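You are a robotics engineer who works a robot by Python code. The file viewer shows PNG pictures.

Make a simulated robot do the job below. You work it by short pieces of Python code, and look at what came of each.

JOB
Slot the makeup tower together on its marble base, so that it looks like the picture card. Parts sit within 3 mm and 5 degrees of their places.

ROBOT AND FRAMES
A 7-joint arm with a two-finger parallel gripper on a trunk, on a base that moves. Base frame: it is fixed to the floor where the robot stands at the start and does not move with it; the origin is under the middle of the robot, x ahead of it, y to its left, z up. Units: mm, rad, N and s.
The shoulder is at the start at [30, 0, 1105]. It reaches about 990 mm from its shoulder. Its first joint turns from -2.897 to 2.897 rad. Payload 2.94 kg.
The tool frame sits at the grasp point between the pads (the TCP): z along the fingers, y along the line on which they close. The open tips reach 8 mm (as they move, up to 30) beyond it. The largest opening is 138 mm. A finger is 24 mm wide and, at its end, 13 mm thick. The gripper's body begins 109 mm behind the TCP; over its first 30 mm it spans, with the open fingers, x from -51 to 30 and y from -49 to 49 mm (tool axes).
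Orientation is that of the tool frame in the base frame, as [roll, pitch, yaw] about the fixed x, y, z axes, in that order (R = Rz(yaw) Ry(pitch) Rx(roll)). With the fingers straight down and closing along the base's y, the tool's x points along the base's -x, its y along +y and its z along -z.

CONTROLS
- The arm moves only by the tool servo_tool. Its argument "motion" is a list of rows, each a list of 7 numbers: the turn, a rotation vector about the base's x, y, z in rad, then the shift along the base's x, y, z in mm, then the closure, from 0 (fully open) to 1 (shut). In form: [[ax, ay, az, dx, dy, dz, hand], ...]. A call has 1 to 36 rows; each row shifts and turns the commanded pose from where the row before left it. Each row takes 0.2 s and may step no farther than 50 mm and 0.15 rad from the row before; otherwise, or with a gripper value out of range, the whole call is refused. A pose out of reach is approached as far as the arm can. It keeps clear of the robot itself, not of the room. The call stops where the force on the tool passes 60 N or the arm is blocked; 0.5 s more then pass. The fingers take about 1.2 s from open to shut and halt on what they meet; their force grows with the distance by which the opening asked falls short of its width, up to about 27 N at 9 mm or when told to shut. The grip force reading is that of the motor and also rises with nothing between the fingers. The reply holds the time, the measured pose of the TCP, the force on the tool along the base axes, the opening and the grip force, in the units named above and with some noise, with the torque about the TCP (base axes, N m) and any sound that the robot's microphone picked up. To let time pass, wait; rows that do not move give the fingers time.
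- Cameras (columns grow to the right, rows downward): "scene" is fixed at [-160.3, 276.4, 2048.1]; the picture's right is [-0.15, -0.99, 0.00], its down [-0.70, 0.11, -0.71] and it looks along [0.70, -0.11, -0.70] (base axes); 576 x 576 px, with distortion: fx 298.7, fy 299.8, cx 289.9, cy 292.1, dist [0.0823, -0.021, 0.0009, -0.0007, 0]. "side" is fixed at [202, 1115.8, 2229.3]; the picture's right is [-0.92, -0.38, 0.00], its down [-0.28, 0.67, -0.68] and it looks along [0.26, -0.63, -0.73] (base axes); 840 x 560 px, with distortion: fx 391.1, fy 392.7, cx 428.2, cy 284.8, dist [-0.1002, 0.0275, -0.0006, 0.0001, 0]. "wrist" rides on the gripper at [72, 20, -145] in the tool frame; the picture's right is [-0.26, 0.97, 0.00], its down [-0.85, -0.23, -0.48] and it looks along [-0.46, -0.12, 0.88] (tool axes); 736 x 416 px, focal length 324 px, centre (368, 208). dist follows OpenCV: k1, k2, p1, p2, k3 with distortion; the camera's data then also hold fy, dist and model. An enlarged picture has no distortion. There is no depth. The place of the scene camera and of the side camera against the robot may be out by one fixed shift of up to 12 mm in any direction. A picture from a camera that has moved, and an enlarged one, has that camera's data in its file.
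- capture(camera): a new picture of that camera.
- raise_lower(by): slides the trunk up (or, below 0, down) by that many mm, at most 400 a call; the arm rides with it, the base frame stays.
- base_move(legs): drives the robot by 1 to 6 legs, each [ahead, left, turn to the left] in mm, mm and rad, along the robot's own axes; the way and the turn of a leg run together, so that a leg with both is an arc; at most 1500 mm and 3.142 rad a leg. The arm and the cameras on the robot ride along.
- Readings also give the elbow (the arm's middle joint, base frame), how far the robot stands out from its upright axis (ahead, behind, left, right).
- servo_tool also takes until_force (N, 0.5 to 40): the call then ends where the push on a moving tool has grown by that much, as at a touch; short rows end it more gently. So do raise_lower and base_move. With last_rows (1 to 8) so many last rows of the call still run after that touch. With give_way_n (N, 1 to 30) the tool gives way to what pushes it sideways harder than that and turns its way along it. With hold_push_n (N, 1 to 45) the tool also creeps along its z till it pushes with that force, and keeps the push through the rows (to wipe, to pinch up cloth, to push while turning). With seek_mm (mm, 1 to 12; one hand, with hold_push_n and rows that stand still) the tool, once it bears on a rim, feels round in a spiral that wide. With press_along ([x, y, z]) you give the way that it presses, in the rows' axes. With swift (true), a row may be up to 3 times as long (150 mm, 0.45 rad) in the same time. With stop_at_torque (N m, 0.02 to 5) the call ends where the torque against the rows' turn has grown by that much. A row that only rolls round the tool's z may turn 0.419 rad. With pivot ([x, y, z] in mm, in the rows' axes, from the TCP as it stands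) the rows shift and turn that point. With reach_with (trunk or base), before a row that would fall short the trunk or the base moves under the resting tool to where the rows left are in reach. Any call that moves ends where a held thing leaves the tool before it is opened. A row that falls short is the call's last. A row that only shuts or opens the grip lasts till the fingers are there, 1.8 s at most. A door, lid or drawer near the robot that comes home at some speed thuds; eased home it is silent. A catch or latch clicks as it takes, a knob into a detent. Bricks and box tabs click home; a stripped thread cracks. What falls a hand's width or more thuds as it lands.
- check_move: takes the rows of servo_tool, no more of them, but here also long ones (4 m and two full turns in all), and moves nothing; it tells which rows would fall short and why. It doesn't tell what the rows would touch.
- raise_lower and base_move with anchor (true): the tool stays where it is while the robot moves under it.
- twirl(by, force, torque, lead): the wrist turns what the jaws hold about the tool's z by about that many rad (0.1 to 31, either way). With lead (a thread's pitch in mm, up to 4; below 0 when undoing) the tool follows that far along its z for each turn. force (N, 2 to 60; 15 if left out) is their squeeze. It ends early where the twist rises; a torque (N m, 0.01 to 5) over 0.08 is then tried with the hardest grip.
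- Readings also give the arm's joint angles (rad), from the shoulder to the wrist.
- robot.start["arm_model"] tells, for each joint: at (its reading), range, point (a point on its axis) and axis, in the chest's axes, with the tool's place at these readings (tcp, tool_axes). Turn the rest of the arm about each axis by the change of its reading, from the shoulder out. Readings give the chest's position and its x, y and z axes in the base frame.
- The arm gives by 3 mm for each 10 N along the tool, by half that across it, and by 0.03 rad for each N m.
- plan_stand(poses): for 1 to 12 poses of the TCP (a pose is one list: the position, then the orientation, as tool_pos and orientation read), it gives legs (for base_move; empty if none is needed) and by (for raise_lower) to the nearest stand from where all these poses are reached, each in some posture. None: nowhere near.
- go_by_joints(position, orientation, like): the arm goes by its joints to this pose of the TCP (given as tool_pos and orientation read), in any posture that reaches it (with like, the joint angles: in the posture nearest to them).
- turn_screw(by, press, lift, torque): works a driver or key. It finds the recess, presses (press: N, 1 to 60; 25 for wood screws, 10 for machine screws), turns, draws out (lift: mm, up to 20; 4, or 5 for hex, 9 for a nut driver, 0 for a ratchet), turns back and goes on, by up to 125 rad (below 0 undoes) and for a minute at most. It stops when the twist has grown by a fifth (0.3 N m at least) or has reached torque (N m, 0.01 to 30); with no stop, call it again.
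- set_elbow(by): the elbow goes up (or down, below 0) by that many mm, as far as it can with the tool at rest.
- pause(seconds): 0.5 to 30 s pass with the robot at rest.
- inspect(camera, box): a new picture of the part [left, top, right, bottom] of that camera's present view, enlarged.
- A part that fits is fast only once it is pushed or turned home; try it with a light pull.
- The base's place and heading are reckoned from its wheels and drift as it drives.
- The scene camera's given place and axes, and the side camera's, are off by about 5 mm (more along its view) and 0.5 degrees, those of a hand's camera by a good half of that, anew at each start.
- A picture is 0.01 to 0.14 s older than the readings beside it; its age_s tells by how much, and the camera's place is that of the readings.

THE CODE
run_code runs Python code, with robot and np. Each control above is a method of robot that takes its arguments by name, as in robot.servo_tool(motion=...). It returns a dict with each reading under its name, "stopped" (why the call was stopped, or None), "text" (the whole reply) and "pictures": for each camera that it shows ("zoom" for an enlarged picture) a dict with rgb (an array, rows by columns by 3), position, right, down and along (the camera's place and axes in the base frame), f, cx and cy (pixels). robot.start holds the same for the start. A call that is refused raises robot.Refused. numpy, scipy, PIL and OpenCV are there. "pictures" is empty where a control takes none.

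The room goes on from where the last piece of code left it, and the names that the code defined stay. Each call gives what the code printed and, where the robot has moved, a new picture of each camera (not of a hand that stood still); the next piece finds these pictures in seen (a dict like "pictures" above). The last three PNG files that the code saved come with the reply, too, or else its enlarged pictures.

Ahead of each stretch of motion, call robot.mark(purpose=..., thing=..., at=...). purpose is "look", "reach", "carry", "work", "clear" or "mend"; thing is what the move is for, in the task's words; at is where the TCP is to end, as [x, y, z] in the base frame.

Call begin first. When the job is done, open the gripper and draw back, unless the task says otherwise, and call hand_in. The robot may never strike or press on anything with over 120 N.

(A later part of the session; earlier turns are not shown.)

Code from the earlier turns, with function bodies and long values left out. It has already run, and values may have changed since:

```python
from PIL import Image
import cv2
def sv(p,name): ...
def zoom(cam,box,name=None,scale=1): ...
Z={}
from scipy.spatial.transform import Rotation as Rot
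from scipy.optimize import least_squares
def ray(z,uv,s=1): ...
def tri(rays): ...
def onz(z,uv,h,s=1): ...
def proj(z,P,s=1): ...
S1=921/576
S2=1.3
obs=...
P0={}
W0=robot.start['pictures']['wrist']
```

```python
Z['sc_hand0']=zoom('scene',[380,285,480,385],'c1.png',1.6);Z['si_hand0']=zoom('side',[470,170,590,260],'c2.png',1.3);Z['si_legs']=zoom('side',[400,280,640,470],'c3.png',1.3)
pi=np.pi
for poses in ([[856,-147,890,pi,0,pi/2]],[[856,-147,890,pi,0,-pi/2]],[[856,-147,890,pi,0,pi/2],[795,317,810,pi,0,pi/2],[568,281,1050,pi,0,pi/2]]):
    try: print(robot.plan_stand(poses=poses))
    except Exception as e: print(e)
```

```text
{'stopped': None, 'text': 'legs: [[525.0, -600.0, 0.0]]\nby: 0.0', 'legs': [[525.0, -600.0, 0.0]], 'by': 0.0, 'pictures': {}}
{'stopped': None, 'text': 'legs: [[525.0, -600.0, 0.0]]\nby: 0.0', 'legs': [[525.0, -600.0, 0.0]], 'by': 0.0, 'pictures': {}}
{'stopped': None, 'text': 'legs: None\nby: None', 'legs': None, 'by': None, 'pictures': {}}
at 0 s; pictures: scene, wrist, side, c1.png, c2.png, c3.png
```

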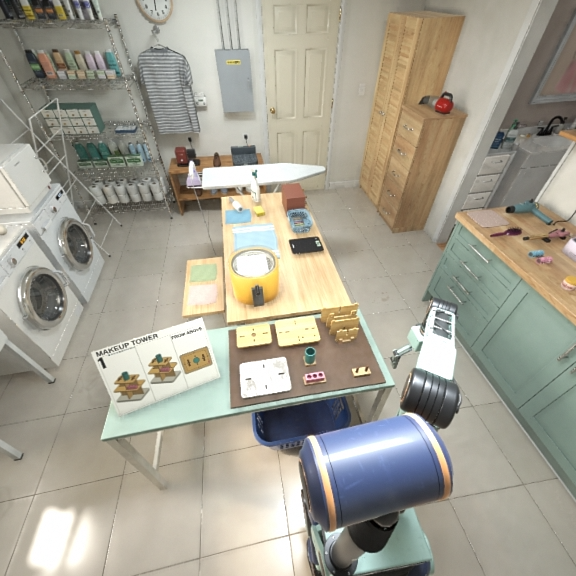

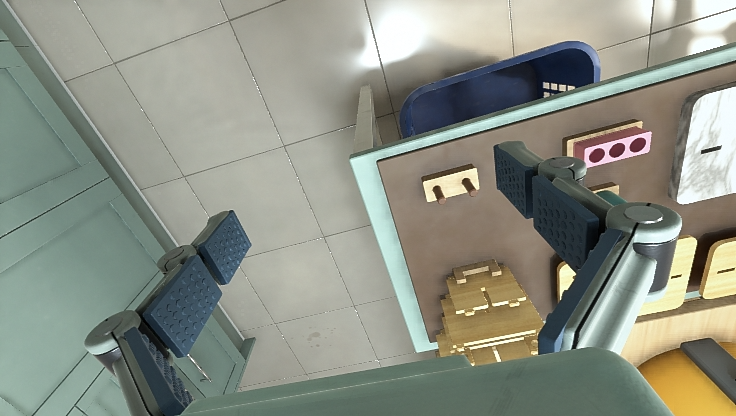

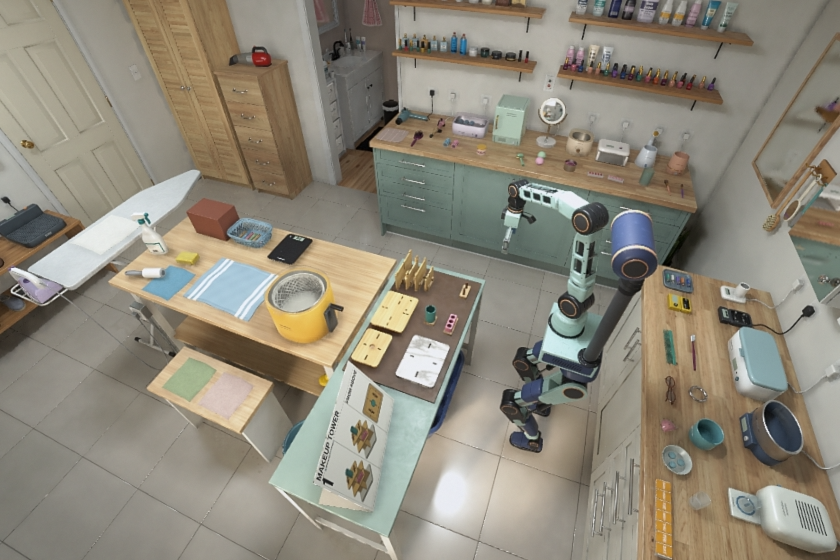

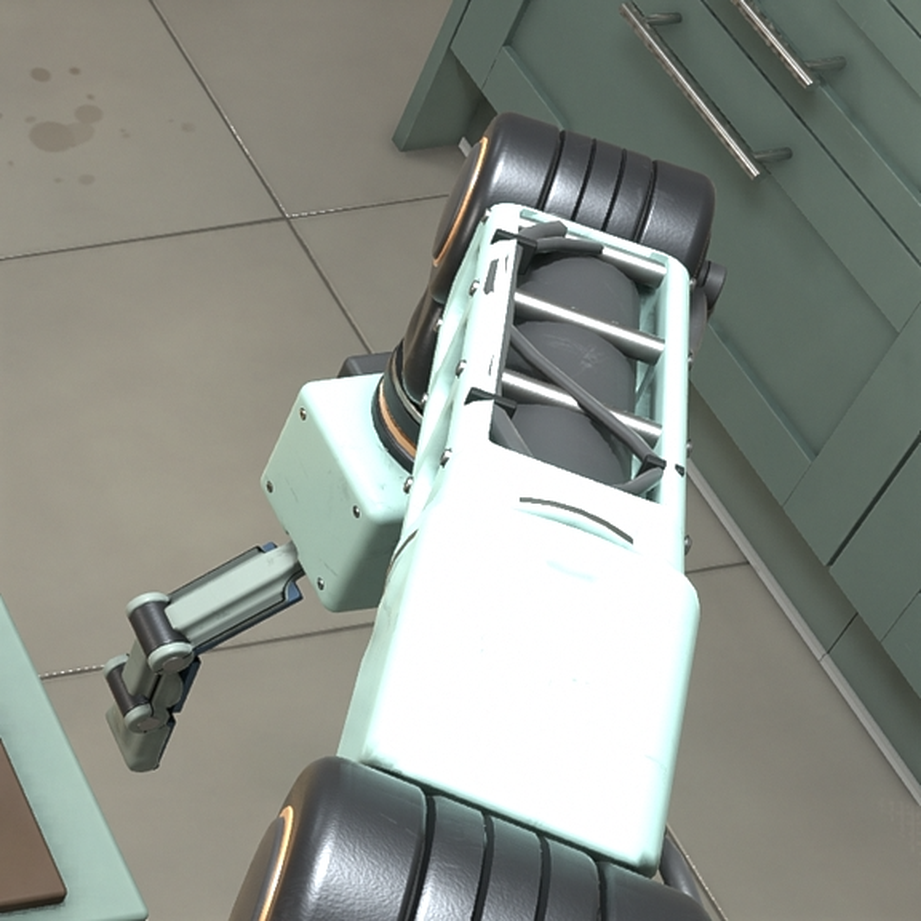

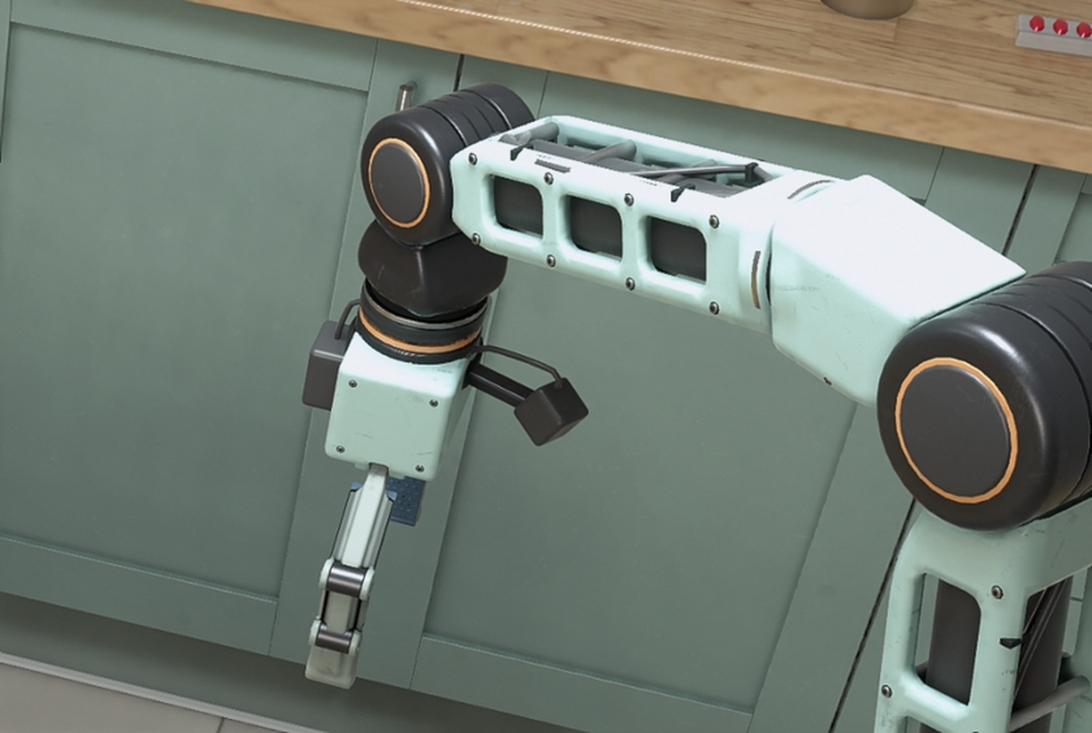

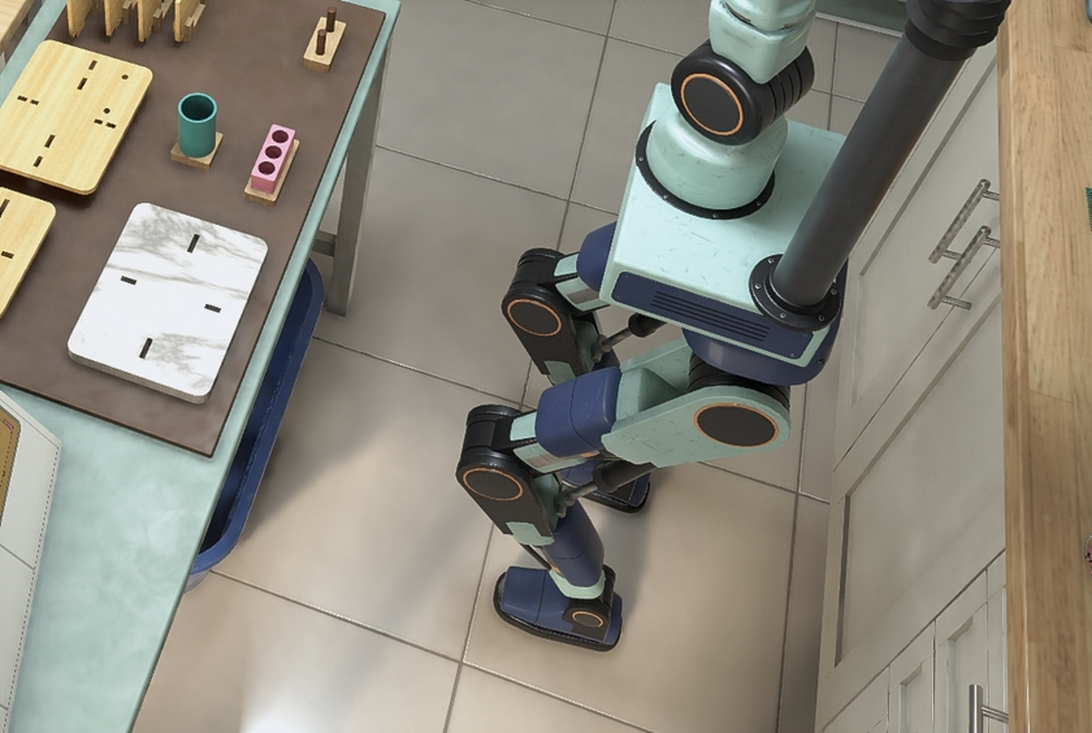

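```python
Z['sc_basket']=zoom('scene',[220,340,420,540],'c1.png',1.6);Z['w0_basket']=zoom('wrist',[330,20,630,190],'c2.png',1.5);Z['sc_legs']=zoom('scene',[280,416,440,576],'c3.png',1.6)
for uv in [(212,456),(384,12)]: print('mat corner',onz(Z['si_legs'],uv,772,S2))
for uv in [(400,2),(133,720)]: print('table edge',onz(Z['si_legs'],uv,765,S2))
def onplane(z,uv,n,d0,s=1):
    o,d=ray(z,uv,s);n=np.array(n,float);return o+d*(d0-o@n)/(d@n)
for y in (130,160,190,220): print(y,'knee',onplane(Z['si_legs'],(492,483),[0,1,0],y,S2),onplane(Z['si_legs'],(457,472),[0,1,0],y,S2),'hip',onplane(Z['si_legs'],(737,425),[0,1,0],y,S2))
print('foot',onz(Z['si_legs'],(493,600),10,S2),onz(Z['si_legs'],(620,630),10,S2))
print('trunk',[onz(Z['si_legs'],uv,965,S2) for uv in [(610,260),(657,85),(815,330)]])
```

```text
mat corner [453.21 440.01 772.  ]
mat corner [ 476.4  -263.62  772.  ]
table edge [ 462.62 -297.43  765.  ]
table edge [424.38 715.68 765.  ]
130 knee [155.9  130.   341.03] [204.74 130.   335.73] hip [-81.64 130.   682.25]
160 knee [157.3  160.   398.49] [204.66 160.   393.35] hip [-73.01 160.   729.33]
190 knee [158.7  190.   455.96] [204.57 190.   450.98] hip [-64.38 190.   776.41]
220 knee [160.11 220.   513.42] [204.49 220.   508.6 ] hip [-55.75 220.   823.49]
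foot [ 99.66 141.29  10.  ] [-88.71 112.39  10.  ]
trunk [array([118.26, 170.16, 965.  ]), array([115.04, -89.59, 965.  ]), array([-87.43, 175.07, 965.  ])]
at 0 s; pictures: c1.png, c2.png, c3.png
```

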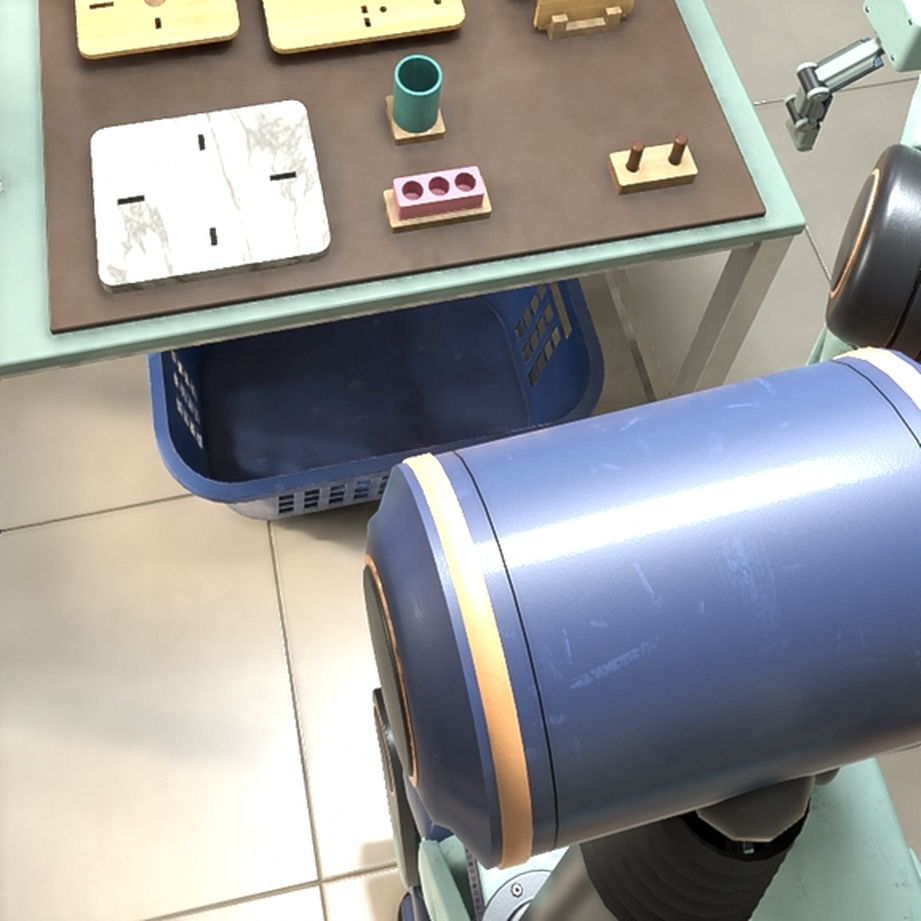

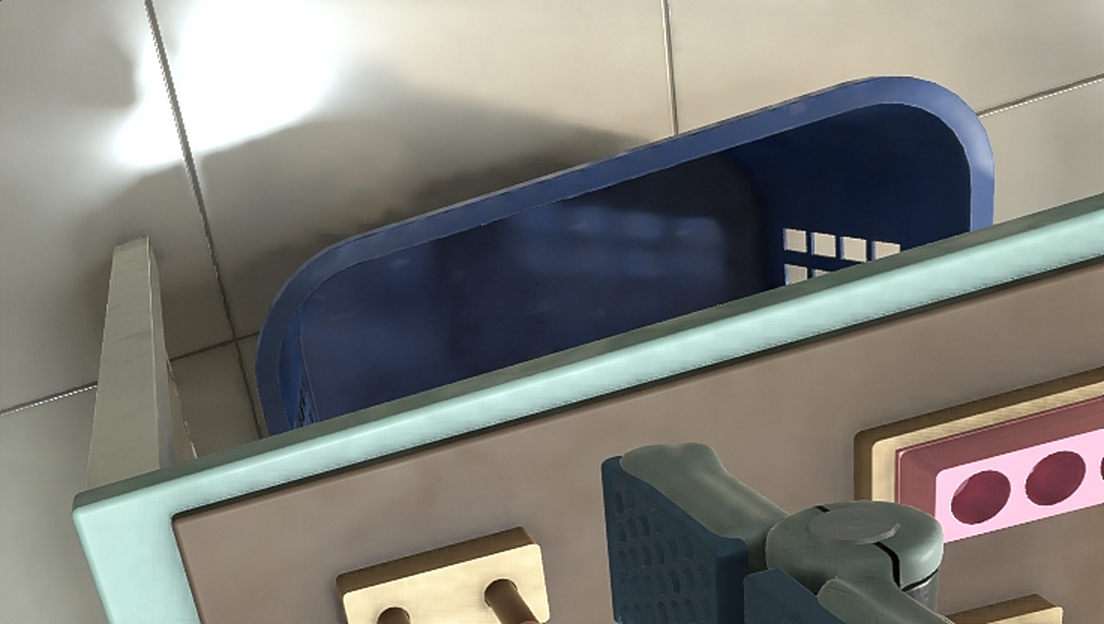

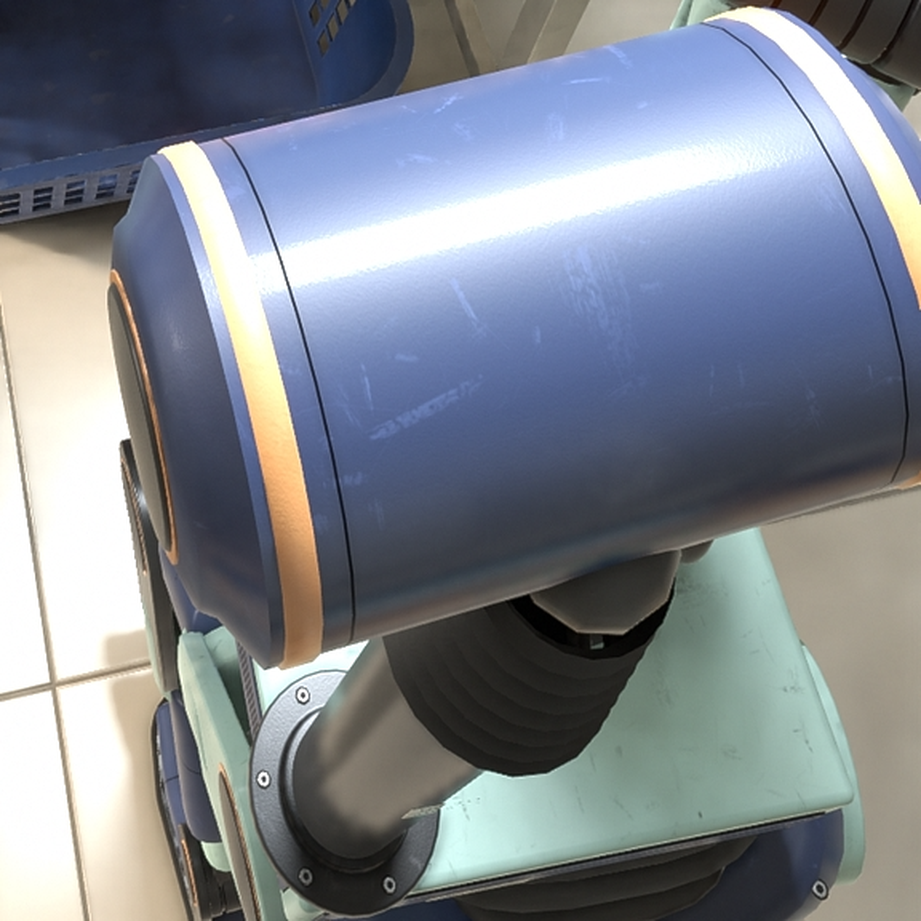

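```python
np.set_printoptions(precision=4)
for i in range(5):
    r=robot.capture(camera='wrist');p=r['pictures']['wrist'];print(list(r.keys()),p['position'],p['right'],p['down'],p['along'])
print(r['text'])
for k in ['w0_a','w0_b','w0_c']: print({a:b for a,b in Z[k].items() if a!='rgb'})
print(robot.check_move(motion=[[0,0,0,10,0,0,0]]))
print([m for m in dir(robot) if not m.startswith('_')])
np.set_printoptions(precision=2)
```

```text
['stopped', 'text', 'taken', 'pictures'] [ 287.1 -218.9 1253.2] [0.2603 0.9656 0.0009] [ 0.8482 -0.2291  0.4776] [ 0.4613 -0.1236 -0.8786]
['stopped', 'text', 'taken', 'pictures'] [ 287.1 -218.9 1253.2] [0.2603 0.9656 0.0009] [ 0.8482 -0.2291  0.4776] [ 0.4613 -0.1236 -0.8786]
['stopped', 'text', 'taken', 'pictures'] [ 287.1 -218.9 1253.2] [0.2603 0.9656 0.0009] [ 0.8482 -0.2291  0.4776] [ 0.4613 -0.1236 -0.8786]
['stopped', 'text', 'taken', 'pictures'] [ 287.1 -218.9 1253.2] [0.2603 0.9656 0.0009] [ 0.8482 -0.2291  0.4776] [ 0.4613 -0.1236 -0.8786]
['stopped', 'text', 'taken', 'pictures'] [ 287.1 -218.9 1253.2] [0.2603 0.9656 0.0009] [ 0.8482 -0.2291  0.4776] [ 0.4613 -0.1236 -0.8786]
taken
{'position': array([ 287.1, -218.9, 1253.2]), 'right': array([0.2603, 0.9656, 0.0009]), 'down': array([ 0.8482, -0.2291,  0.4776]), 'along': array([ 0.4613, -0.1236, -0.8786]), 'f': 792.9, 'cx': -77.4, 'cy': 264.3, 'age_s': 0.032}
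{'position': array([ 287.1, -218.9, 1253.2]), 'right': array([0.2603, 0.9656, 0.0009]), 'down': array([ 0.8482, -0.2291,  0.4776]), 'along': array([ 0.4613, -0.1236, -0.8786]), 'f': 1123.3, 'cx': -89.6, 'cy': -145.6, 'age_s': 0.032}
{'position': array([ 287.1, -218.9, 1253.2]), 'right': array([0.2603, 0.9656, 0.0009]), 'down': array([ 0.8482, -0.2291,  0.4776]), 'along': array([ 0.4613, -0.1236, -0.8786]), 'f': 898.7, 'cx': -284.6, 'cy': 382.7, 'age_s': 0.032}
{'stopped': None, 'text': 'every row is in reach', 'every row is in reach': '', 'pictures': {}}
['Refused', 'start']
at 0 s; pictures: scene, wrist, side
```

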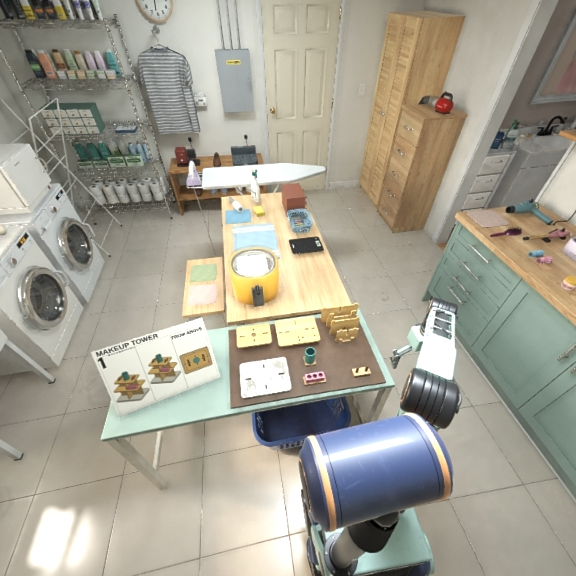

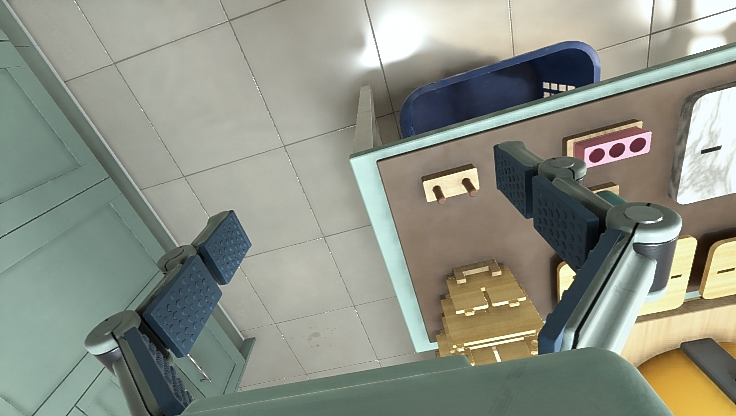

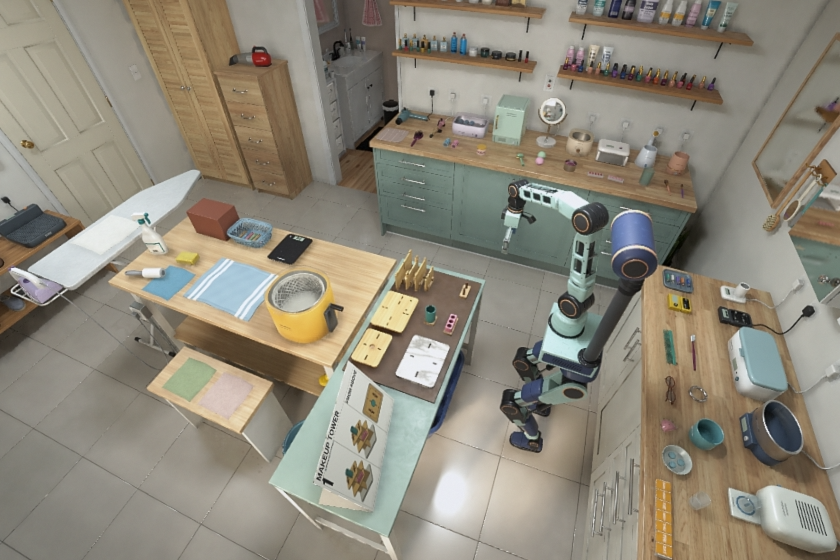

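```python
def camR(z):
    R=np.array([z['right'],z['down'],z['along']],float).T
    U,_,Vt=np.linalg.svd(R);return U@Vt
def corr(z,c):
    R=camR(z);R2=R@Rot.from_rotvec(c[3:6]).as_matrix()
    o=dict(z);o['position']=np.array(z['position'])+R@c[:3];o['right'],o['down'],o['along']=R2.T;return o
PO=[]
for k,(a,ua,b,ub) in obs.items():
    PO.append((k,a,np.array(ua)/S1));PO.append((k,b,np.array(ub)/S2))
for k,a,uv in [('pinL','w0_a',(272,342)),('pinR','w0_a',(155,371)),('lip1','w0_c',(695,311.5)),('lip2','w0_c',(610,334)),('lip3','w0_c',(525,355.5)),('base_right','w0_c',(1001,332)),('C_tabL','w0_b',(628,287)),('C_tabR','w0_b',(397,335)),('B_tabR','w0_b',(351,519))]:
    PO.append((k,a,np.array(uv)/1.5))
names=list(P0)
def res(x):
    C={'sc':x[0:6],'si':x[6:12],'w0':x[12:18]};sh=x[18:21];P=dict(zip(names,x[21:].reshape(-1,3)))
    r=[]
    for k,a,uv in PO:
        z=corr(Z[a],C[a[:2]])
        if a[0]=='s': z['position']=z['position']+sh
        r+=list((proj(z,P[k])-uv)/(0.5 if 'tab' not in k and 'pin' not in k else 1.0))
    for c,s in (('sc',1),('si',1),('w0',.55)):
        r+=list(C[c][:3]/(np.array([4,4,7])*s))+list(C[c][3:]/(0.006*s))
    r+=list(sh/7)
    for g in ['base','mid','top','lip','pin','A_','B_','C_','D_']:
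        zs=np.array([P[k][2] for k in names if k.startswith(g)]);r+=list((zs-zs.mean())/0.05)
    return np.array(r)
x0=np.r_[np.zeros(21),np.array([P0[k] for k in names]).ravel()]
s=least_squares(res,x0,x_scale='jac');x=s.x
np.set_printoptions(precision=4);print(s.cost,x[:6],x[6:12],x[12:18],x[18:21]);np.set_printoptions(precision=2)
P1=dict(zip(names,x[21:].reshape(-1,3)))
for k in names: print(k,P1[k])
def cz(a):
    z=corr(Z[a],{'sc':x[0:6],'si':x[6:12],'w0':x[12:18]}[a[:2]])
    if a[0]=='s': z['position']=z['position']+x[18:21]
    return z
xba=x.copy()
def local(view,uvs,c,yaw,vertical,off=0,s=S1):
    ex=np.array([np.cos(yaw),np.sin(yaw),0]);ey=np.array([-np.sin(yaw),np.cos(yaw),0]);ez=np.array([0,0,1.])
    n=ex if vertical else ez
    out=[]
    for uv in uvs:
        p=onplane(cz(view),uv,n,n@c+off,s)-c
        out.append([p@ey,p[2]+c[2]] if vertical else [p@ex,p@ey])
    return np.round(out,1).tolist()
def cy(a,b):
    d=P1[a]-P1[b];return (P1[a]+P1[b])/2,np.arctan2(-d[0],d[1])
for nm,uvs in {'A':[(107,232),(133,228),(193,221),(458,190),(475,188),(743,147),(802,140),(820,139),(85,473),(119,469),(118,493),(435,312),(458,309),(136,201)],
 'D':[(216,410),(244,406),(343,395),(252,338),(354,326),(297,362),(726,306),(673,348),(789,337),(195,590),(262,598)],
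 'B':[(297,479),(316,476),(365,470),(838,405),(262,718),(298,714),(298,736),(366,728),(532,566),(558,563)],
 'C':[(400,667),(455,660),(510,654),(815,611),(372,843),(388,841),(390,857),(580,733),(605,729),(771,789),(750,804)]}.items():
    c,yw=cy(nm+'_tabL',nm+'_tabR');print(nm,c,np.degrees(yw),local('sc_rack',uvs,c,yw,True,-3))
c,yw=cy('base_left','base_right');print('base',c,np.degrees(yw),local('sc_base',[(87,495),(826,380),(430,194),(490,704),(160,474),(251,478),(426,259),(453,310)],c,yw,False))
c,yw=cy('mid_left_o','mid_right_o');print('mid',c,np.degrees(yw),local('sc_mid',[(97,480),(787,385),(400,229),(495,651),(138,467),(194,475),(244,452),(315,459),(393,263),(420,291),(404,308),(430,332),(527,549),(556,549)],c,yw,False))
c,yw=cy('top_left','top_right');print('top',c,np.degrees(yw),local('sc_top',[(109,480),(757,395),(415,254),(455,631),(161,467),(264,472),(410,317),(438,357),(388,440),(482,436)],c,yw,False))
```

```text
12.162226459275626 [-0.3713  1.7237  6.9116 -0.0015 -0.0047 -0.0002] [ 0.4141 -2.1119 -5.7473 -0.0004  0.0071  0.0016] [ 0.0126 -0.0462 -0.0759 -0.0001  0.001  -0.0003] [ 0.4796 -0.2607  0.0025]
base_far [605.46 289.17 811.31]
base_near [501.69 286.91 811.31]
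base_left [552.07 362.82 811.31]
base_right [555.23 213.3  811.31]
mid_far_o [832.66 104.8  831.74]
mid_far_i [815.66 104.56 831.74]
mid_near_i [727.89 102.7  831.75]
mid_near_o [711.04 102.32 831.74]
mid_left_o [770.01 187.37 831.74]
mid_left_i [770.81 153.32 831.74]
mid_right_i [772.9   53.7  831.74]
mid_right_o [773.64  19.7  831.74]
mid_h1 [725.47  82.44 831.74]
mid_h2 [726.7   22.74 831.74]
top_far [810.95 323.81 831.99]
top_near [743.28 322.26 831.99]
top_left [775.94 380.89 831.99]
top_right [778.31 265.39 831.99]
top_c [777.14 322.97 832.  ]
cup_top [607.92  69.78 877.64]
lip1 [507.85  93.61 835.71]
lip2 [508.38  67.82 835.72]
lip3 [508.9   41.89 835.72]
pinL [ 512.39 -129.04  853.34]
pinR [ 513.08 -173.02  853.34]
A_tabL [828.66 -44.79 918.47]
A_tabR [ 832.15 -211.61  918.47]
D_tabL [784.25 -71.67 916.09]
D_tabR [ 786.92 -186.85  916.08]
B_tabL [739.9  -69.9  918.04]
B_tabR [ 742.24 -191.15  918.05]
C_tabL [695.73 -97.97 892.88]
C_tabR [ 697.42 -165.44  892.89]
A [ 830.4  -128.2   918.47] 1.2005209966636234 [[98.1, 911.2], [91.0, 911.4], [74.7, 911.0], [2.2, 909.4], [-2.5, 909.3], [-76.3, 911.6], [-92.7, 911.3], [-97.8, 910.8], [97.0, 811.8], [87.4, 811.5], [86.9, 801.1], [2.9, 860.5], [-3.6, 860.5], [91.0, 922.0]]
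D [ 785.58 -129.26  916.09] 1.3273379590703345 [[78.4, 887.3], [70.9, 887.3], [44.1, 886.3], [71.2, 914.5], [44.0, 913.7], [58.1, 902.3], [-58.2, 901.2], [-45.8, 886.9], [-78.1, 884.8], [77.7, 812.0], [58.3, 804.3]]
B [ 741.07 -130.52  918.05] 1.1045222892741136 [[71.4, 910.4], [66.4, 910.6], [53.6, 910.3], [-71.4, 910.5], [71.3, 811.2], [61.4, 810.8], [60.4, 800.9], [41.6, 800.2], [3.4, 860.9], [-3.7, 860.6]]
C [ 696.58 -131.7   892.88] 1.4321477102503792 [[55.0, 886.7], [40.6, 886.3], [26.2, 885.5], [-54.1, 884.9], [54.3, 812.3], [49.9, 812.1], [48.6, 804.8], [2.8, 847.3], [-3.9, 847.5], [-54.4, 809.8], [-49.5, 804.4]]
base [553.65 288.06 811.31] 1.2110961983241528 [[-0.2, 109.4], [-0.1, -110.3], [84.2, -0.6], [-85.0, 0.6], [3.0, 87.9], [-2.9, 61.6], [61.6, 3.1], [42.6, -3.1]]
mid [771.82 103.54 831.74] 1.2381749202081147 [[0.3, 104.4], [-0.2, -104.9], [80.1, -1.3], [-80.1, 0.3], [3.0, 91.8], [-2.8, 75.9], [3.1, 59.9], [-3.1, 39.6], [67.0, 3.2], [54.7, -2.9], [49.0, 3.1], [38.4, -2.9], [-46.3, -15.9], [-47.7, -24.2]]
top [777.13 323.14 831.99] 1.1740850908490392 [[1.1, 84.4], [-0.3, -84.7], [62.5, -0.0], [-61.5, 0.0], [3.0, 70.9], [-3.2, 44.6], [41.3, 3.1], [26.6, -3.1], [1.6, 12.0], [-1.3, -12.3]]
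at 0 s; pictures: none, as the robot has not moved
```

```python
AM=robot.start['arm_model'];q0=np.array(AM['at']);QL=np.array(AM['range'])
def fk(q):
    R=np.eye(3);t=np.zeros(3);pts=[]
    for i in range(7):
        a=np.array(AM['axis'][i]);p=np.array(AM['point'][i]);pts.append(R@p+t)
        Ri=Rot.from_rotvec(a/np.linalg.norm(a)*(q[i]-q0[i])).as_matrix()
        t=R@(p-Ri@p)+t;R=R@Ri
    return R@np.array(AM['tcp'])+t,R@np.array(AM['tool_axes']).T,np.array(pts)
def ik(p,R,qi,chest):
    def f(q):
        pp,RR,_=fk(q);return np.r_[pp+chest-p,300*Rot.from_matrix(RR@R.T).as_rotvec(),0.5*(q-qi),1.0*q[2]]
    s=least_squares(f,np.clip(qi,QL[:,0]+1e-3,QL[:,1]-1e-3),bounds=(QL[:,0],QL[:,1]));return s.x,np.linalg.norm(s.fun[:6])
def Rz(a): return Rot.from_euler('z',a,degrees=True).as_matrix()
def Ry(a): return Rot.from_euler('y',a,degrees=True).as_matrix()
def Rx(a): return Rot.from_euler('x',a,degrees=True).as_matrix()
RD=np.diag([-1.,1,-1])
def Rside(head,tilt): return Rz(head)@Ry(-(90-tilt))@Rz(90)@RD
def tcp(pad,R,d=17): return np.array(pad)-R[:,2]*d
for st in [(140,-250,1105),(150,-300,1105),(140,-250,1000),(0,-100,1105)]:
    print(st);q=q0.copy()
    for nm,p,R in [('Aup',[830,-128,1050],Rz(91)@RD),('A',[830,-128,920],Rz(91)@RD),('Aplace',[554,288,920],Rz(91)@RD),('Bup',[554,288,1040],Rz(1)@RD),('Dup',[554,288,1090],Rz(91)@RD)]+[(f'{n}{h}',tcp(p,Rside(h,t)),Rside(h,t)) for h in (25,45,60) for n,p,t in (('pick',[712,25,829],14),('place',[494,210,915],0))]:
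        q,e=ik(np.array(p,float),R,q,np.array(st,float));print('  ',nm,q,round(e,1),'wrist',fk(q)[2][5])
```

```text
(140, -250, 1105)
   Aup [-0.18  1.02  0.03  0.49 -0.02  1.63 -1.4 ] 0.0 wrist [690.03 121.93 217.  ]
   A [-0.18  1.03  0.01  0.83 -0.01  1.28 -1.4 ] 0.0 wrist [690.05 121.94  87.  ]
   Aplace [-0.95  0.99  0.01  0.92 -0.01  1.24 -0.63] 0.0 wrist [414.07 538.    87.  ]
   Bup [-0.98  0.94 -0.07  0.67  0.06  1.53  0.91] 0.0 wrist [414.09 538.02 207.  ]
   Dup [-0.94  1.    0.03  0.41 -0.02  1.74 -0.63] 0.0 wrist [414.07 538.   257.  ]
   pick25 [-0.75  1.09 -0.24  2.19  0.14 -1.41 -1.34] 0.0 wrist [ 317.9   156.45 -206.03]
   place25 [-1.31  1.02  0.08  2.17  0.92 -1.65 -1.58] 0.0 wrist [  92.11  337.79 -189.97]
   pick45 [-0.47  1.09 -0.25  2.12 -0.47 -1.47 -1.39] 0.0 wrist [ 373.77   76.68 -206.04]
   place45 [-1.02  1.03  0.11  2.34  0.29 -1.81 -1.6 ] 0.0 wrist [ 149.7   255.59 -189.97]
   pick60 [-0.3   1.11 -0.24  1.96 -0.88 -1.44 -1.36] 0.0 wrist [ 431.85   32.13 -206.04]
   place60 [-0.77  1.03  0.08  2.36 -0.24 -1.79 -1.7 ] 0.0 wrist [ 209.57  209.68 -189.97]
(150, -300, 1105)
   Aup [-0.25  1.03  0.02  0.47 -0.02  1.65 -1.32] 0.0 wrist [680.04 171.94 217.  ]
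   A [-0.26  1.04  0.01  0.82 -0.01  1.28 -1.33] 0.0 wrist [680.06 171.94  87.  ]
   Aplace [-1.    1.18  0.    0.54 -0.    1.42 -0.58] 0.0 wrist [404.07 588.    87.  ]
   Bup [-1.01  1.19 -0.07  0.19  0.06  1.74  0.98] 10.3 wrist [396.8  576.56 204.7 ]
   Dup [-1.01  1.12 -0.05  0.19  0.05  1.78 -0.59] 22.4 wrist [388.47 563.47 250.73]
   pick25 [-0.95  1.11 -0.31  2.13  0.29 -1.31 -1.27] 0.0 wrist [ 307.89  206.45 -206.03]
   place25 [-1.41  1.03  0.03  2.02  0.99 -1.54 -1.66] 0.0 wrist [  82.11  387.79 -189.97]
   pick45 [-0.58  1.09 -0.22  2.1  -0.35 -1.42 -1.4 ] 0.0 wrist [ 363.77  126.68 -206.04]
   place45 [-1.13  1.02  0.09  2.22  0.4  -1.69 -1.61] 0.0 wrist [ 139.7   305.59 -189.97]
   pick60 [-0.41  1.1  -0.22  1.97 -0.77 -1.4  -1.37] 0.0 wrist [ 421.85   82.13 -206.04]
   place60 [-0.9   1.02  0.08  2.26 -0.1  -1.7  -1.66] 0.0 wrist [ 199.57  259.68 -189.97]
(140, -250, 1000)
   Aup [-0.19  1.02 -0.05  0.19  0.04  1.88 -1.41] 24.0 wrist [660.08 116.4  313.55]
   A [-0.19  0.99 -0.01  0.61  0.01  1.54 -1.41] 0.0 wrist [690.05 121.94 192.  ]
   Aplace [-0.95  0.93  0.    0.72 -0.    1.49 -0.64] 0.0 wrist [414.07 538.   192.  ]
   Bup [-0.96  1.03 -0.08  0.19  0.07  1.89  0.93] 13.6 wrist [404.03 523.92 307.37]
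   Dup [-0.96  0.96 -0.07  0.19  0.06  1.92 -0.64] 31.4 wrist [391.32 506.12 349.51]
   pick25 [-0.7   0.75 -0.21  2.33  0.07 -1.24 -1.43] 0.0 wrist [ 317.9   156.44 -101.04]
   place25 [-1.33  0.69  0.07  2.3   0.94 -1.52 -1.72] 0.0 wrist [ 92.11 337.79 -84.98]
   pick45 [-0.38  0.76 -0.18  2.26 -0.57 -1.27 -1.39] 0.0 wrist [ 373.77   76.68 -101.04]
   place45 [-1.04  0.66  0.09  2.48  0.33 -1.58 -1.62] 0.0 wrist [149.7  255.59 -84.97]
   pick60 [-0.25  0.8  -0.19  2.09 -0.99 -1.29 -1.27] 0.0 wrist [ 431.84   32.14 -101.03]
   place60 [-0.8   0.65  0.07  2.5  -0.2  -1.57 -1.61] 0.0 wrist [209.57 209.68 -84.97]
(0, -100, 1105)
   Aup [ 0.03  1.2  -0.04  0.19  0.04  1.56 -1.63] 86.6 wrist [715.92 -24.08 194.41]
   A [ 0.03  1.37 -0.09  0.19  0.09  1.43 -1.63] 68.1 wrist [738.6  -24.88  78.31]
   Aplace [-0.65  0.95 -0.02  0.99  0.02  1.2  -0.96] 0.0 wrist [554.07 387.97  87.  ]
   Bup [-0.67  0.89 -0.09  0.77  0.07  1.49  0.59] 0.0 wrist [554.09 387.99 207.  ]
   Dup [-0.63  0.92  0.04  0.57 -0.03  1.66 -0.94] 0.0 wrist [554.07 387.97 257.  ]
   pick25 [-0.03  1.1  -0.01  1.88 -0.44 -1.18 -1.49] 0.0 wrist [ 457.9     6.43 -206.04]
   place25 [-0.58  1.03  0.15  2.36  0.23 -1.84 -1.64] 0.0 wrist [ 232.11  187.79 -189.97]
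   pick45 [-0.01  1.17 -0.21  1.66 -0.93 -1.27 -1.19] 0.0 wrist [ 513.76  -73.31 -206.03]
   place45 [-0.34  1.02  0.04  2.34 -0.43 -1.76 -1.69] 0.0 wrist [ 289.71  105.59 -189.97]
   pick60 [ 0.08  1.26 -0.2   1.38 -1.28 -1.33 -1.02] 0.0 wrist [ 571.83 -117.85 -206.02]
   place60 [-0.17  1.01  0.02  2.22 -0.87 -1.62 -1.65] 0.0 wrist [ 349.57   59.68 -189.97]
at 0 s; pictures: none, as the robot has not moved
```

```python
LOG=[];last=robot.start
def Rof(r): return Rot.from_euler('xyz',r['orientation']).as_matrix()
def show(r):
    global last
    last=r;LOG.append(r)
    print(r['text'].replace('\n',' | '));return r
robot.mark(purpose='reach',thing='long lower panel',at=[490,-440,1108])
show(robot.base_move(legs=[[130,-200,0]]))
```

```text
time: 2.4 | tool_pos: [492.9, -444.7, 1108.1] | orientation: [3.141, 0.001, 3.138] | ft_force: [0.2, -0.5, -0.6] | ft_torque: [-0.02, 0.01, 0.0] | opening: 138.0 | finger_force: 0.1 | joint angles: [0.478, 0.089, -0.159, 1.812, 0.016, 1.243, -0.642] | elbow: [220.0, -241.3, 1463.1] | trunk travel left (down, up): [-326.0, 128.0] | robot x, y, heading: [132.4, -203.0, -0.003] | stands out: [411.0, 283.0, 283.0, 332.0] | chest position: [134.7, -203.8, 1105.4] | chest axes: [[1.0, -0.0049, 0.0002], [0.0049, 1.0, -0.0003], [-0.0001, 0.0003, 1.0]]
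at 2 s; pictures: scene, wrist, side
```

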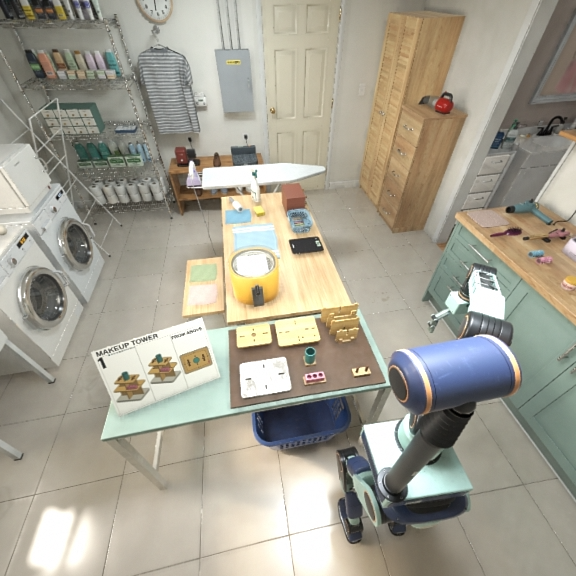

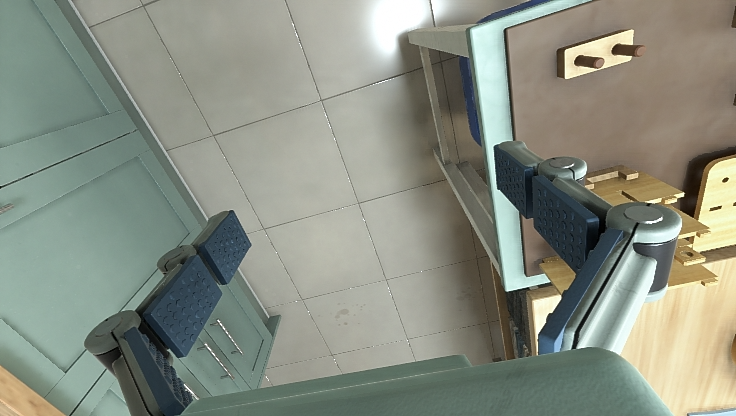

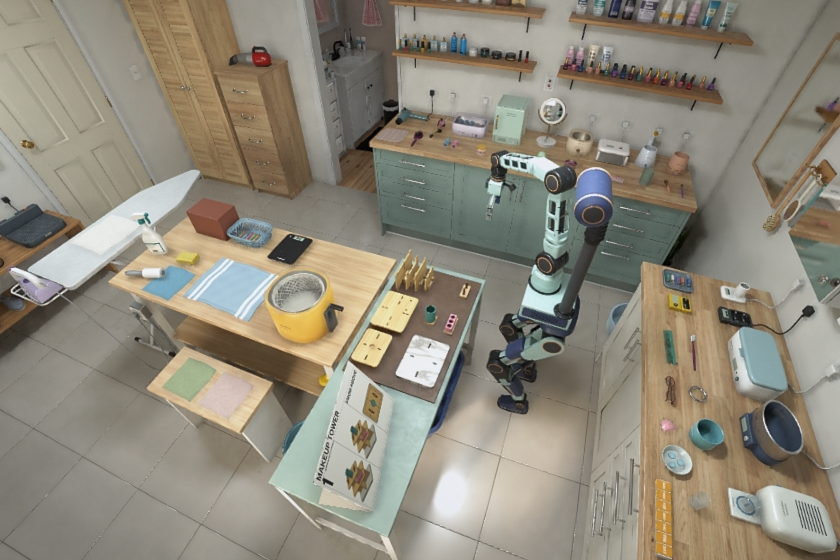

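```python
import time
from scipy.ndimage import map_coordinates, gaussian_filter
DIM=dict(t=6.,sw=6.3,
 bL=110,bW=85,bT=16,bR=16,b1=75,b1l=26.3,b2=52,b2l=18.3,
 mL=105,mW=80,mT=6,mR=15,m1=84,m1l=16.3,m2=50,m2l=20.3,m3=61,m3l=12.3,m4=44,m4l=10.3,mhx=-47,mh1=-20,mh2=-80,mhr=4.1,
 tL=85,tW=62,tR=14,t1=58,t1l=26.3,t2=34,t2l=14.3,thr=12.1,
 AL=98,AH=100,Ab=10,At=6,BL=71,CL=54,CH=75,Cb=6,DL=78,Dt=28,Dh=14,Dr=6.2,
 lL=42,lW=14,lH=28,lp=26,lr=10,cR=22,cr=19,cH=68,pR=6,pL=50)
DIM={k:float(v) for k,v in DIM.items()}
def rrect(a,b,r,n=6):
    out=[]
    for (sx,sy,a0) in [(1,1,0),(-1,1,90),(-1,-1,180),(1,-1,270)]:
        an=np.radians(a0+np.linspace(0,90,n));out.append(np.c_[sx*(a-r)+r*np.cos(an),sy*(b-r)+r*np.sin(an)])
    return np.vstack(out)
def rect(cx,cy,w,l): return np.array([[cx-w/2,cy-l/2],[cx+w/2,cy-l/2],[cx+w/2,cy+l/2],[cx-w/2,cy+l/2]])
def circ(cx,cy,r,n=24):
    a=np.arange(n)*2*np.pi/n;r=r*2/(1+np.cos(np.pi/n));return np.c_[cx+r*np.cos(a),cy+r*np.sin(a)]
def panel(L,H,bc,bl,bh,tc,tl,th,top,sw,c=1.5):
    h=[]
    if not top: h+=[(sw/2,H/2),(sw/2,c),(sw/2+c,0)]
    h+=[(bc-bl/2,0),(bc-bl/2,-bh+c),(bc+bl/2,-bh+c),(bc+bl/2,0),(L,0),(L,H),(tc+tl/2,H),(tc+tl/2,H+th-c),(tc-tl/2,H+th-c),(tc-tl/2,H)]
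    if top: h+=[(sw/2+c,H),(sw/2,H-c),(sw/2,H/2)]
    h=np.array(h);return np.vstack([h,h[::-1]*[-1,1]])
PERM=np.array([[0,0,1.],[1,0,0],[0,1,0]])
def model(n,d):
    # returns loops, lo, hi, M (prism axes -> part axes)
    sw=d['sw'];I=np.eye(3);t=d['t'];g=0.3
    ys=lambda k:[rect(0,s*d[k],sw,d[k+'l']) for s in (1,-1)]
    xs=lambda k:[rect(s*d[k],0,d[k+'l'],sw) for s in (1,-1)]
    if n=='base': return [rrect(d['bW'],d['bL'],d['bR'])]+ys('b1')+xs('b2'),-d['bT'],0,I
    if n=='mid': return [rrect(d['mW'],d['mL'],d['mR'])]+ys('m1')+ys('m2')+xs('m3')+xs('m4')+[circ(d['mhx'],d['mh1'],d['mhr'],16),circ(d['mhx'],d['mh2'],d['mhr'],16)],-d['mT'],0,I
    if n=='top': return [rrect(d['tW'],d['tL'],d['tR'])]+ys('t1')+xs('t2')+[circ(0,0,d['thr'])],-d['mT'],0,I
    if n=='A': return [panel(d['AL'],d['AH'],d['b1'],d['b1l']-g,d['Ab'],d['m1'],d['m1l']-g,d['At'],1,sw)],-t/2,t/2,PERM
    if n=='B': return [panel(d['BL'],d['AH'],d['b2'],d['b2l']-g,d['Ab'],d['m3'],d['m3l']-g,d['At'],0,sw)],-t/2,t/2,PERM
    if n=='C': return [panel(d['CL'],d['CH'],d['m4'],d['m4l']-g,d['Cb'],d['t2'],d['t2l']-g,d['At'],1,sw)],-t/2,t/2,PERM
    if n=='D': return [panel(d['DL'],d['CH'],d['m2'],d['m2l']-g,d['Cb'],d['t1'],d['t1l']-g,d['Dt'],0,sw)]+[circ(s*d['t1'],d['CH']+d['Dh'],d['Dr'],16) for s in (1,-1)],-t/2,t/2,PERM
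    if n=='lip': return [rrect(d['lW'],d['lL'],2.5,3)]+[circ(0,s*d['lp'],d['lr']) for s in (-1,0,1)],-d['lH'],0,I
    if n=='cup': return [circ(0,0,d['cR'],48),circ(0,0,d['cr'],48)],-d['cH'],0,I
    if n[:3]=='pin': return [circ(0,0,d['pR'],32)],-d['pL']+1.5,-1.5,I
def verts(n,d):
    L,lo,hi,M=model(n,d);V=np.vstack(L);N=len(V)
    return np.vstack([np.c_[V,np.full(N,lo)],np.c_[V,np.full(N,hi)]])@M.T
def inpoly(P,loops):
    ins=np.zeros(len(P),bool)
    for L in loops:
        a=L;b=np.roll(L,-1,0)
        c=((a[None,:,1]>P[:,None,1])!=(b[None,:,1]>P[:,None,1]))&(P[:,None,0]<(b[:,0]-a[:,0])*(P[:,None,1]-a[:,1])/(b[:,1]-a[:,1]+1e-12)+a[:,0])
        ins^=(c.sum(1)%2==1)
    return ins
def occluded(P,o,n,pose,d,eps=0.6):
    L,lo,hi,M=model(n,d);R=pose[1]@M;p=(P-pose[0])@R;oo=(o-pose[0])@R
    D=oo-p;D/=np.linalg.norm(D,axis=1)[:,None]
    t0=(lo-p[:,2])/(D[:,2]+1e-12);t1=(hi-p[:,2])/(D[:,2]+1e-12);ta=np.maximum(np.minimum(t0,t1),eps);tb=np.minimum(np.maximum(t0,t1),2000)
    ok=np.where(tb>ta)[0];out=np.zeros(len(P),bool)
    if len(ok)==0: return out
    A=p[ok,:2]+D[ok,:2]*ta[ok,None];B=p[ok,:2]+D[ok,:2]*tb[ok,None]
    h=inpoly(A,L)
    a=np.vstack(L);b=np.vstack([np.roll(l,-1,0) for l in L]);e=b-a;f=B-A
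    den=f[:,None,0]*e[None,:,1]-f[:,None,1]*e[None,:,0]+1e-12;w=a[None]-A[:,None]
    s=(w[...,0]*e[None,:,1]-w[...,1]*e[None,:,0])/den;u=(w[...,0]*f[:,None,1]-w[...,1]*f[:,None,0])/den
    h|=((s>0)&(s<1)&(u>=0)&(u<=1)).any(1);out[ok]=h;return out
def samples(n,d,pose,o,step=4.):
    L,lo,hi,M=model(n,d);V=verts(n,d);N=len(V)//2;E=[];k=0;oo=(o-pose[0])@(pose[1]@M)
    for l in L:
        m=len(l);e=np.roll(l,-1,0)-l;face=np.sign(e[:,1]*(oo[0]-l[:,0])-e[:,0]*(oo[1]-l[:,1]))
        for i in range(m):
            j=(i+1)%m
            tab=n in 'ABCD' and l is L[0] and abs(e[i,1])<1e-6 and (l[i,1]<-1 or l[i,1]>(d['AH'] if n in 'AB' else d['CH'])+1)
            if not tab and n[:3]!='pin': E+=[(k+i,k+j),(N+k+i,N+k+j)]
            if (n in 'ABCD' and l is L[0] and abs(abs(l[i,0])-abs(l[:,0]).max())<1e-6) or (n[:3] in('cup','pin') and l is L[0] and face[i]!=face[i-1]): E.append((k+i,N+k+i))
        k+=m
    I=[];J=[];T=[]
    for i,j in E:
        ln=np.linalg.norm(V[i]-V[j]);m=max(1,int(ln/(step if ln>30 else step/2)))
        tt=(np.arange(m)+.5)/m
        I+=[i]*m;J+=[j]*m;T+=list(tt)
    return np.array(I),np.array(J),np.array(T),V
def vis_samples(z,n,poses,d,step=4.,marg=6):
    o=np.array(z['position']);I,J,T,V=samples(n,d,poses[n],o,step);W=V@poses[n][1].T+poses[n][0]
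    P=W[I]*(1-T[:,None])+W[J]*T[:,None];dep=(P-o)@z['along'];uv=proj(z,P);h,w=z['rgb'].shape[:2]
    ok=(dep>30)&(uv[:,0]>marg)&(uv[:,1]>marg)&(uv[:,0]<w-marg)&(uv[:,1]<h-marg)
    I,J,T,P,uv,dep=I[ok],J[ok],T[ok],P[ok],uv[ok],dep[ok]
    if len(I)==0: return None
    ok=np.ones(len(I),bool)
    for m in poses: ok&=~occluded(P,o,m,poses[m],d)
    if z.get('mask') is not None: ok&=~z['mask'][uv[:,1].astype(int),uv[:,0].astype(int)]
    I,J,T,P,uv,dep=I[ok],J[ok],T[ok],P[ok],uv[ok],dep[ok]
    if len(I)==0: return None
    e=W[J]-W[I];e/=np.linalg.norm(e,axis=1)[:,None];tg=proj(z,P+e*.1)-uv;tg/=np.linalg.norm(tg,axis=1)[:,None]+1e-12
    return dict(I=I,J=J,T=T,uv=uv,tg=tg,nr=np.c_[-tg[:,1],tg[:,0]],mmpx=dep/z['f'])
def search(z,s,rng_mm,thr=3.):
    if 'sm' not in z: z['sm']=gaussian_filter(z['rgb'].astype(np.float32),(0.8,0.8,0))
    rp=np.maximum(rng_mm/s['mmpx'],2.0);K=int(np.ceil(rp.max()*2))+3;off=np.arange(-K,K+1)*.5
    prof=0
    for a in (-1.5,0,1.5):
        X=s['uv'][:,None]+s['nr'][:,None]*off[None,:,None]+s['tg'][:,None]*a-0.5
        prof=prof+np.stack([map_coordinates(z['sm'][...,c],[X[...,1],X[...,0]],order=1,mode='nearest') for c in range(3)],-1)/3
    g=np.linalg.norm(prof[:,2:]-prof[:,:-2],axis=2)/1.732;o=off[1:-1]
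    pk=np.zeros_like(g,bool);pk[:,1:-1]=(g[:,1:-1]>=g[:,2:])&(g[:,1:-1]>g[:,:-2])
    sc=np.sqrt(g)*pk*(abs(o)[None]<=rp[:,None])*np.exp(-.5*(o[None]/rp[:,None]/.8)**2)*(g>thr)
    k=sc.argmax(1);ok=sc.max(1)>0;k=np.clip(k,1,g.shape[1]-2);r=np.arange(len(k))
    a,b,c=g[r,k-1],g[r,k],g[r,k+1];dl=np.clip(.5*(a-c)/(a-2*b+c-1e-9),-1,1)
    out={q:v[ok] for q,v in s.items()};out['pt']=(s['uv']+s['nr']*(o[k]+.5*dl)[:,None])[ok];out['g']=b[ok];return out
def overlay(z,poses,name,parts=None,sc=1.6,d=None):
    im=cv2.resize(z['rgb'],None,fx=sc,fy=sc,interpolation=cv2.INTER_CUBIC)
    for n in parts or poses:
        s=vis_samples(z,n,poses,d or DIM,2.,1)
        if s is None: continue
        for u in s['uv']: cv2.circle(im,(int((u[0]*sc-.5)*16),int((u[1]*sc-.5)*16)),16,(255,0,0) if n not in('lip',) else (0,0,255),-1,cv2.LINE_AA,4)
    Image.fromarray(im).save(name)
POSE={}
for n,(a,b,dz) in dict(base=('base_left','base_right',0),mid=('mid_left_o','mid_right_o',0),top=('top_left','top_right',0),A=('A_tabL','A_tabR',-107),B=('B_tabL','B_tabR',-107),C=('C_tabL','C_tabR',-82),D=('D_tabL','D_tabR',-105),lip=('lip1','lip3',0)).items():
    c,yw=cy(a,b);POSE[n]=(c+[0,0,dz],Rz(1.2))
for n,k in dict(cup='cup_top',pinL='pinL',pinR='pinR').items(): POSE[n]=(P1[k].copy(),np.eye(3))
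t=time.time();overlay(cz('sc_rack'),POSE,'c1.png');overlay(cz('si_small'),POSE,'c2.png',sc=1.3);overlay(cz('sc_mid'),POSE,'c3.png');print(time.time()-t)
t=time.time()
Z['w1_a']=zoom('wrist',[536,10,676,90]);Z['w1_b']=zoom('wrist',[540,140,736,300]);print(time.time()-t)
Z['sc_hand1']=zoom('scene',[415,280,475,340]);Z['si_hand1']=zoom('side',[455,170,535,225])
```

```text
1.8019566535949707
1.478572130203247
at 2 s; pictures: c1.png, c2.png, c3.png
```

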